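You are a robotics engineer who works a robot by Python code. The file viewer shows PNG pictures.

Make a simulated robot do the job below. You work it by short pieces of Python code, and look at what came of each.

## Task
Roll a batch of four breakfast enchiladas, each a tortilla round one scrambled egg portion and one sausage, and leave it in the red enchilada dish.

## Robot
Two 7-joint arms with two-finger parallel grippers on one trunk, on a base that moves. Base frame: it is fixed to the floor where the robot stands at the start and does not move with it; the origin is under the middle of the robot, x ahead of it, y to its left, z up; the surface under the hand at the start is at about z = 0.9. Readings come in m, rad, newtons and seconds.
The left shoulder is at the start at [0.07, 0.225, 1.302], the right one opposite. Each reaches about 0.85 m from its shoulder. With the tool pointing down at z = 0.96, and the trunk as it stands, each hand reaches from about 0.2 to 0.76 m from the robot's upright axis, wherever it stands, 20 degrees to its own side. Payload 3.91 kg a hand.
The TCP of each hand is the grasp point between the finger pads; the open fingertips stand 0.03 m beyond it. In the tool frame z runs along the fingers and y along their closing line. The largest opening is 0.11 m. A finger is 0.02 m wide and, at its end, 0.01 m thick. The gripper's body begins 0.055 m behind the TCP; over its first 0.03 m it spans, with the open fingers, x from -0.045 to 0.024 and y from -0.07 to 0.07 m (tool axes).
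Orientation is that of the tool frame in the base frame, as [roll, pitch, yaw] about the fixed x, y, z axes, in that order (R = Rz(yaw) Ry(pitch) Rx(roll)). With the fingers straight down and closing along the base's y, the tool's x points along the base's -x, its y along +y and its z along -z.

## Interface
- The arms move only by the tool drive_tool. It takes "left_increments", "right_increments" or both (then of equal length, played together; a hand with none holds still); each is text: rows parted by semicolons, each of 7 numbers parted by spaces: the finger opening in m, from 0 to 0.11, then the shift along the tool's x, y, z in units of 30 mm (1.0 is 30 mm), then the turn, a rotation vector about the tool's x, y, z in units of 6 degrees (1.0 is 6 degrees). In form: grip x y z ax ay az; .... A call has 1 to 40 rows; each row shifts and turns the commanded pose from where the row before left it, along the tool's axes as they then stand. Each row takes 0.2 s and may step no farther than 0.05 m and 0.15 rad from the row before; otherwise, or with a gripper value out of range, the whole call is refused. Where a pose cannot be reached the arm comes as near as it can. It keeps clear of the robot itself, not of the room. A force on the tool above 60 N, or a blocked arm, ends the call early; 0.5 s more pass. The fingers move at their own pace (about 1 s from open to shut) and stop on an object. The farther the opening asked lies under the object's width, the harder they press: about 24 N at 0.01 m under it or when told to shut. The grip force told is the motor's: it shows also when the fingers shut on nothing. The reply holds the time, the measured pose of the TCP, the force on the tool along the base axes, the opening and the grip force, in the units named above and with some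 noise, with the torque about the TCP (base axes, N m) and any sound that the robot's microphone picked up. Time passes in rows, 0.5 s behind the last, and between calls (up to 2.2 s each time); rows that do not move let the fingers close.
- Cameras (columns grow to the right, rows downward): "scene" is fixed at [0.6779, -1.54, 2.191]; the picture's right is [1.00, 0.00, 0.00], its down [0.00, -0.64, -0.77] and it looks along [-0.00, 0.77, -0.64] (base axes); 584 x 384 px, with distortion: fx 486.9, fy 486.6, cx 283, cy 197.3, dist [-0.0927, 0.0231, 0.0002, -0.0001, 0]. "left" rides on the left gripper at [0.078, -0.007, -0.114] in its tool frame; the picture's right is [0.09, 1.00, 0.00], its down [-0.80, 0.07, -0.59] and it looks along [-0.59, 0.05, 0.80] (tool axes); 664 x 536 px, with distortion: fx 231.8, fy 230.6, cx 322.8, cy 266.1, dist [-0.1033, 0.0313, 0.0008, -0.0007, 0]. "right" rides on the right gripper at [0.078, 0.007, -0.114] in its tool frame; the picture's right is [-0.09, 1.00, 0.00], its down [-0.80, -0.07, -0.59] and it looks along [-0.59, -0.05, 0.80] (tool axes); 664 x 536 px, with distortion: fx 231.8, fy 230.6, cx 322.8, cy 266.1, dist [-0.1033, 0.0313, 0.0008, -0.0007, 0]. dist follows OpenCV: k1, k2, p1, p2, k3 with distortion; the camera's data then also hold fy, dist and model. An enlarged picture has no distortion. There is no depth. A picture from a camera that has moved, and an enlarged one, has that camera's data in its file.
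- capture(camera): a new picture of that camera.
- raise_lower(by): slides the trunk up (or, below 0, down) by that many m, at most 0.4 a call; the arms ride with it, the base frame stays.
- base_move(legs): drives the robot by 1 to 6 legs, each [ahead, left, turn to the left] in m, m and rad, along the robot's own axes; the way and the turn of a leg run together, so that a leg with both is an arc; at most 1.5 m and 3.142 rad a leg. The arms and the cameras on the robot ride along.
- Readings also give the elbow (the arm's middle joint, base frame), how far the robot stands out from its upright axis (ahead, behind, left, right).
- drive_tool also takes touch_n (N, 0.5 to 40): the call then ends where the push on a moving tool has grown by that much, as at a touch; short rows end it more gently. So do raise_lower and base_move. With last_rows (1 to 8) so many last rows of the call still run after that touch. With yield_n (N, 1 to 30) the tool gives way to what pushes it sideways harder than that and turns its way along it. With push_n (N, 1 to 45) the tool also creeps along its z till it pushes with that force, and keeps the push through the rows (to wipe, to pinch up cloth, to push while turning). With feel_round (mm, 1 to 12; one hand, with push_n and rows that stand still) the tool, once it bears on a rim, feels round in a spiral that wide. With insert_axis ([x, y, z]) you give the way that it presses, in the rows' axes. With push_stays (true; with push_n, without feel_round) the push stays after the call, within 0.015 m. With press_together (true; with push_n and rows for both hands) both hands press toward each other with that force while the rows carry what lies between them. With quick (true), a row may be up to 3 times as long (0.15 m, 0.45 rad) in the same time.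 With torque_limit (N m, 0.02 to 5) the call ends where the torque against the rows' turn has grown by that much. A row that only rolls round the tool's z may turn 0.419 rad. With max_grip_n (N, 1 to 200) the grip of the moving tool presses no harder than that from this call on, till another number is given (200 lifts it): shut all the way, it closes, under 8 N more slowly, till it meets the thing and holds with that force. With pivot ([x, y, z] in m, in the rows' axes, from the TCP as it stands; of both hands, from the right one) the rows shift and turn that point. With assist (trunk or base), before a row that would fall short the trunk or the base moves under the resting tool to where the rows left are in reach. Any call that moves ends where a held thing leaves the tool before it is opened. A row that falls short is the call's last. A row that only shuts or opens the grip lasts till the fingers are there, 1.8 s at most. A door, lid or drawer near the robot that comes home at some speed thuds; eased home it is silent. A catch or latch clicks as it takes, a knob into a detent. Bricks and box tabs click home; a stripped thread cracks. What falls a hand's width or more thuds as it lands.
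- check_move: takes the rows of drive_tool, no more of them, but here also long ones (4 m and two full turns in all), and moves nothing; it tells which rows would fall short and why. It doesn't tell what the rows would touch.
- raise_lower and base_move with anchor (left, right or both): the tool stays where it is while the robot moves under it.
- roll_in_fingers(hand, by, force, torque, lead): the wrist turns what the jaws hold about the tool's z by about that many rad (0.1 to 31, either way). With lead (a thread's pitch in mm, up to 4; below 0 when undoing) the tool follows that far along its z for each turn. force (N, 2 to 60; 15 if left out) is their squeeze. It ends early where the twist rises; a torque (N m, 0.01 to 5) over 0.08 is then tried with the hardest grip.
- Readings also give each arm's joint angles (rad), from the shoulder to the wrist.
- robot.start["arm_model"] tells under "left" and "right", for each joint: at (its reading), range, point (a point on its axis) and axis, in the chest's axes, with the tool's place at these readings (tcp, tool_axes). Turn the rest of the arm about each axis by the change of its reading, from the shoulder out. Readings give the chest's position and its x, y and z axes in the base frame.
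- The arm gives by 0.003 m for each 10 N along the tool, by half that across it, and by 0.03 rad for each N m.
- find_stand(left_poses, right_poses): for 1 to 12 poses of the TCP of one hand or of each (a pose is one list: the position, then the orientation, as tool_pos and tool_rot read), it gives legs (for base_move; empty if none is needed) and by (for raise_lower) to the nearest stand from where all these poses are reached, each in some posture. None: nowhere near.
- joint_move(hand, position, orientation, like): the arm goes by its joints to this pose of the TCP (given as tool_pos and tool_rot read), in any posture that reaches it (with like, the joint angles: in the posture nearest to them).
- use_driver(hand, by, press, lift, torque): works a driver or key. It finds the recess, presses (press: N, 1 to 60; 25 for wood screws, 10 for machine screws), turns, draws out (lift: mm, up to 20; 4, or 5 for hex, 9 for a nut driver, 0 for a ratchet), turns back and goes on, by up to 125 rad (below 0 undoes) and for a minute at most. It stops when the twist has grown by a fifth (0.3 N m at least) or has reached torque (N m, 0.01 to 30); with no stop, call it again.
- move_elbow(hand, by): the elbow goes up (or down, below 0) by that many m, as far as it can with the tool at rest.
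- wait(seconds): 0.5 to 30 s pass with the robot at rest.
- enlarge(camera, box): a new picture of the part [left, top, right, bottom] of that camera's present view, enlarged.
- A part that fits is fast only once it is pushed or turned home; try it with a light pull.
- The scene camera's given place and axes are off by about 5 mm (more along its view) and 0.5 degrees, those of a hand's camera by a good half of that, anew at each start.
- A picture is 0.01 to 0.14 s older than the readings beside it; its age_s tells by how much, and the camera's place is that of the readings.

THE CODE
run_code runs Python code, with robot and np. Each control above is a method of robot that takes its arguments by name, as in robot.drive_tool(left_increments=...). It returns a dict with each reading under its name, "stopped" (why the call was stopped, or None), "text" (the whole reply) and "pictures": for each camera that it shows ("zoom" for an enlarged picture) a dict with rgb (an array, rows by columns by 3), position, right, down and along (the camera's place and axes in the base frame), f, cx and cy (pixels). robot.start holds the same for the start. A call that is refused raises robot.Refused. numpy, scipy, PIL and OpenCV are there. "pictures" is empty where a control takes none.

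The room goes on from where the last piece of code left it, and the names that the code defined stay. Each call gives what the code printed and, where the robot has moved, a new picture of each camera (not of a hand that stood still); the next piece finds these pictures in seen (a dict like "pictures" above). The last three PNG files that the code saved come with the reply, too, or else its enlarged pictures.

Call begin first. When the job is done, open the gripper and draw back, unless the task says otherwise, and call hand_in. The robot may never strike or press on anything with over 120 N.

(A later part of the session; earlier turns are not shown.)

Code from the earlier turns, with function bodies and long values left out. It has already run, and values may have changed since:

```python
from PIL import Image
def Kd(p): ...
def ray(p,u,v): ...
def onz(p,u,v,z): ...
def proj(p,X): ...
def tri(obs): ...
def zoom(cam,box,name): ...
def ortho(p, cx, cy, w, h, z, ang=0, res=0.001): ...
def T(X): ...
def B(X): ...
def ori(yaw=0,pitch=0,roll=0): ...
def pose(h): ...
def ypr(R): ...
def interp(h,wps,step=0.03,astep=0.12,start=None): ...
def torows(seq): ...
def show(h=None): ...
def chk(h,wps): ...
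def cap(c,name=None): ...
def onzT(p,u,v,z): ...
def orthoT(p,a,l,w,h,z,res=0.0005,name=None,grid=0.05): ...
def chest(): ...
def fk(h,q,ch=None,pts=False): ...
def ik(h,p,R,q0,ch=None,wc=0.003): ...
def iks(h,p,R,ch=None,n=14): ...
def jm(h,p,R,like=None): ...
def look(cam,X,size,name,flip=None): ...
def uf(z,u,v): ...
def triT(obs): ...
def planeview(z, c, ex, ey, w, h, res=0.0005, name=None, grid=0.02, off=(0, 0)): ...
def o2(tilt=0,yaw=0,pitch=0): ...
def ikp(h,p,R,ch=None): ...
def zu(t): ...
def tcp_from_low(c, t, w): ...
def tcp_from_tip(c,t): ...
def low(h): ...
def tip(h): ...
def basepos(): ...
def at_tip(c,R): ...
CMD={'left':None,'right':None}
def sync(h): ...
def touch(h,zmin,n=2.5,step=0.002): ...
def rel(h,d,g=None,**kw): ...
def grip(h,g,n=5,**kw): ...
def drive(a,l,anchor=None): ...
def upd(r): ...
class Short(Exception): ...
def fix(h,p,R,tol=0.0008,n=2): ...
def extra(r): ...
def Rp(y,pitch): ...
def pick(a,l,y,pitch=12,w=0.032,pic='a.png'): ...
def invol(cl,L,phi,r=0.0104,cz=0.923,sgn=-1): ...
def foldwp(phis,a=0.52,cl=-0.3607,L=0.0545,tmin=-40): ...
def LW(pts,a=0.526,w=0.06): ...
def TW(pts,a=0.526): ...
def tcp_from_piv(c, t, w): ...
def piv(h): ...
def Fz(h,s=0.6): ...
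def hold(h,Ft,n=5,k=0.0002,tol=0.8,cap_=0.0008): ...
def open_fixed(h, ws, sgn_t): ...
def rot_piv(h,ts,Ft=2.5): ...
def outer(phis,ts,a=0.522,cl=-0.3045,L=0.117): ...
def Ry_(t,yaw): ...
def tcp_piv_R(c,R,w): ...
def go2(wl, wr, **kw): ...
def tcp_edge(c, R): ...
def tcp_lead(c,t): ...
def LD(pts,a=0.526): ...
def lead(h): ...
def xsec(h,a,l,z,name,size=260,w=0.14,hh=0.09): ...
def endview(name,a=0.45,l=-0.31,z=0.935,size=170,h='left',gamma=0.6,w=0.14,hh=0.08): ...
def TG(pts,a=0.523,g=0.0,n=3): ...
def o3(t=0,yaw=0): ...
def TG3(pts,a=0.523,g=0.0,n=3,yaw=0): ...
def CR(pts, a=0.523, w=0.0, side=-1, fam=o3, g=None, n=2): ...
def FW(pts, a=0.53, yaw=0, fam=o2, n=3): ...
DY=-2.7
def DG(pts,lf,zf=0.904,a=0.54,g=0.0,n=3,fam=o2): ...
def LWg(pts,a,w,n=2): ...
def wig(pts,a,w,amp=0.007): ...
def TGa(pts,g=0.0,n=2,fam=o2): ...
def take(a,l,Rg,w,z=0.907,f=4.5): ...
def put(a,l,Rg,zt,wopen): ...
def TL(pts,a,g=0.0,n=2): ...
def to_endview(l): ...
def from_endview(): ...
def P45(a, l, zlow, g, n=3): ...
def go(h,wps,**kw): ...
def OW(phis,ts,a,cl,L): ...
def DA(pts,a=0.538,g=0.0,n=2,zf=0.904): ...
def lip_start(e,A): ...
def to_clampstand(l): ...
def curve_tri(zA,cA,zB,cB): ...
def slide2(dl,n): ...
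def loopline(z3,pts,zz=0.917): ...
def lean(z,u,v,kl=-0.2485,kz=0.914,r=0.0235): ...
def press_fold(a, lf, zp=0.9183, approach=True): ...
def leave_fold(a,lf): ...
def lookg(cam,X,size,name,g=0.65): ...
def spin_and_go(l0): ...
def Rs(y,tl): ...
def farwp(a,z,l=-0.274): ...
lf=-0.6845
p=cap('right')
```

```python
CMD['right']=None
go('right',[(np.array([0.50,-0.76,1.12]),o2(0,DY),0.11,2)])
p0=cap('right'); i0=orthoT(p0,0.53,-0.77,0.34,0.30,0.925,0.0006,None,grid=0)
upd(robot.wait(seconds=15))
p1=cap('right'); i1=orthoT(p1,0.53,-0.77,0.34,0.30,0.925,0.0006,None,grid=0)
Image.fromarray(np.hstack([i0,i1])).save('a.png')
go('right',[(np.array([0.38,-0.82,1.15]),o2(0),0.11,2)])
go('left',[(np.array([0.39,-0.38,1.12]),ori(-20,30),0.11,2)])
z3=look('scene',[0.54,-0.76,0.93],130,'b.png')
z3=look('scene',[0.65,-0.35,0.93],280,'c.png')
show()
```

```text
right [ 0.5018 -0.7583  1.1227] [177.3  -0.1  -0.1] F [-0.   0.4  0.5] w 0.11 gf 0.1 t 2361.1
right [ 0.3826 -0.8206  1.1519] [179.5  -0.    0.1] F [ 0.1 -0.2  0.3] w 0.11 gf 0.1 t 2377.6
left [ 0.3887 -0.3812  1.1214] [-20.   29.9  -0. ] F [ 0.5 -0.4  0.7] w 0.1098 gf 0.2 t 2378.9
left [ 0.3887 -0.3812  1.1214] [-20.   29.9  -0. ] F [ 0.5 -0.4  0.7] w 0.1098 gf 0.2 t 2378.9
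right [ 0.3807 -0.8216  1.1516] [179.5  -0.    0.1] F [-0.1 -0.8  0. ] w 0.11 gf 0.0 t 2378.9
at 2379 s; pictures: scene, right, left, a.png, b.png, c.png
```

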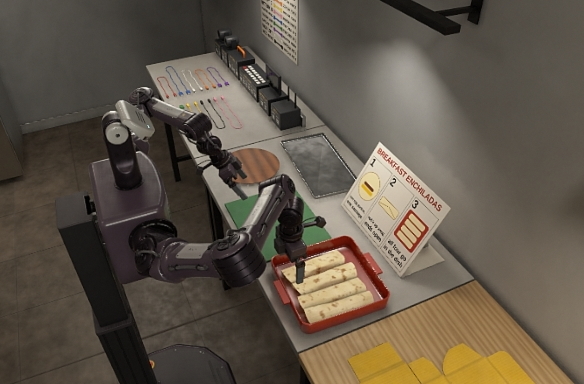

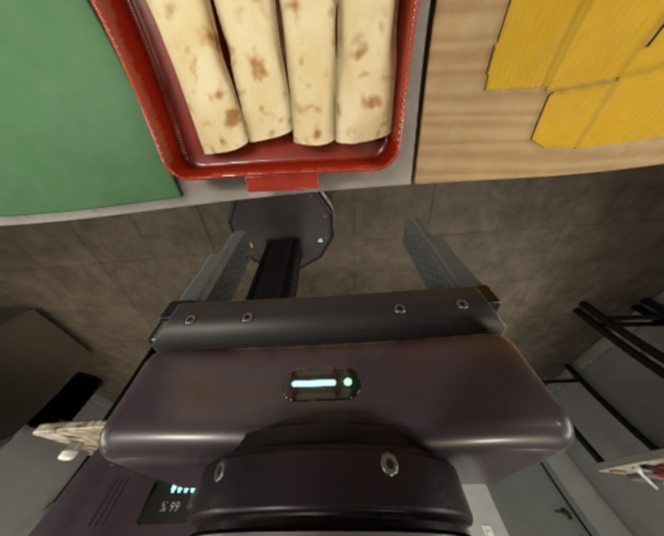

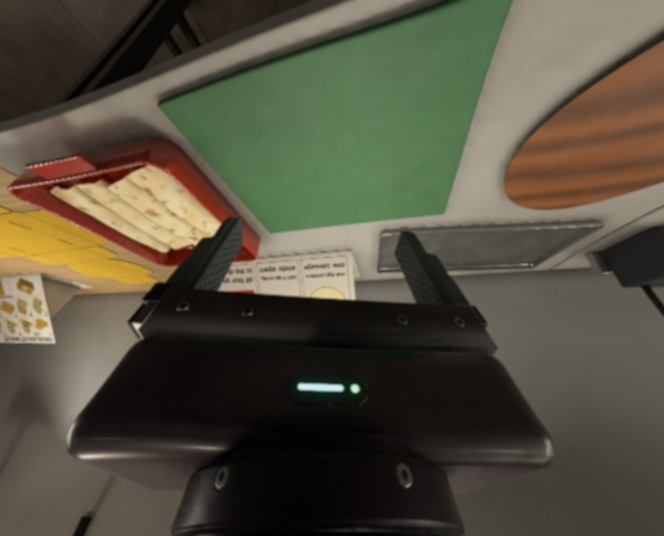

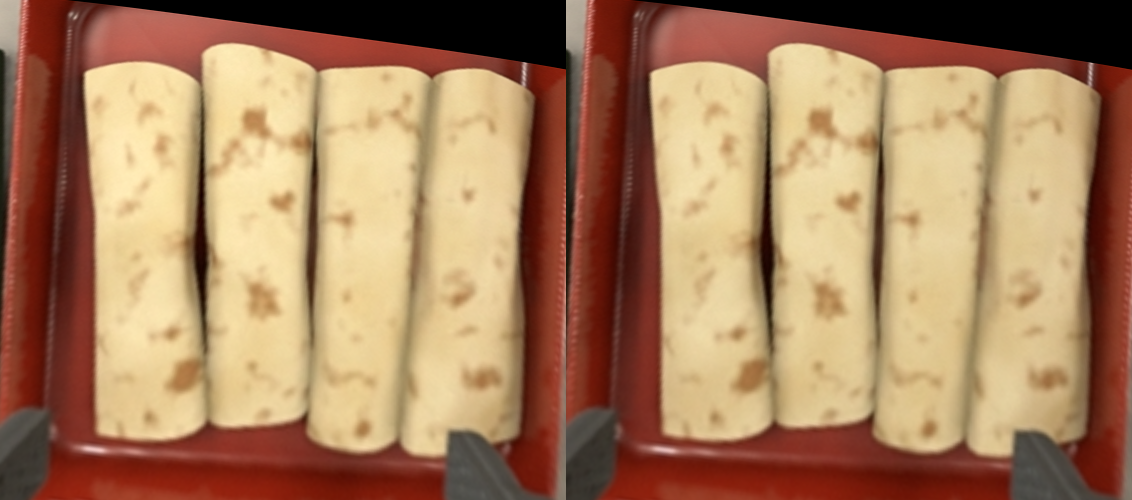

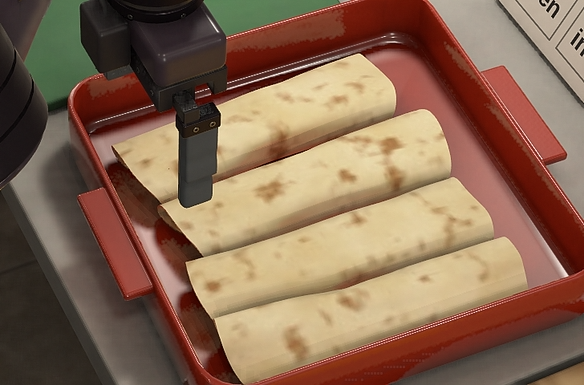

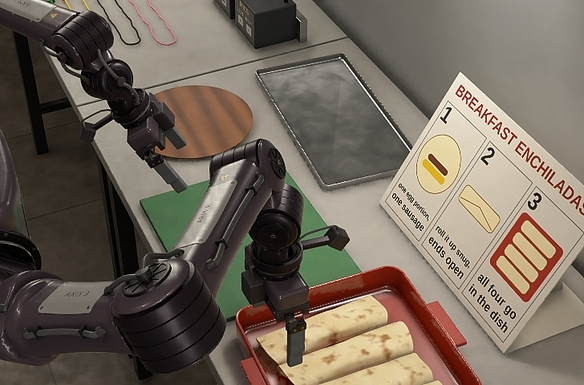

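Request:
hand_in()

```text
Handed in.
```

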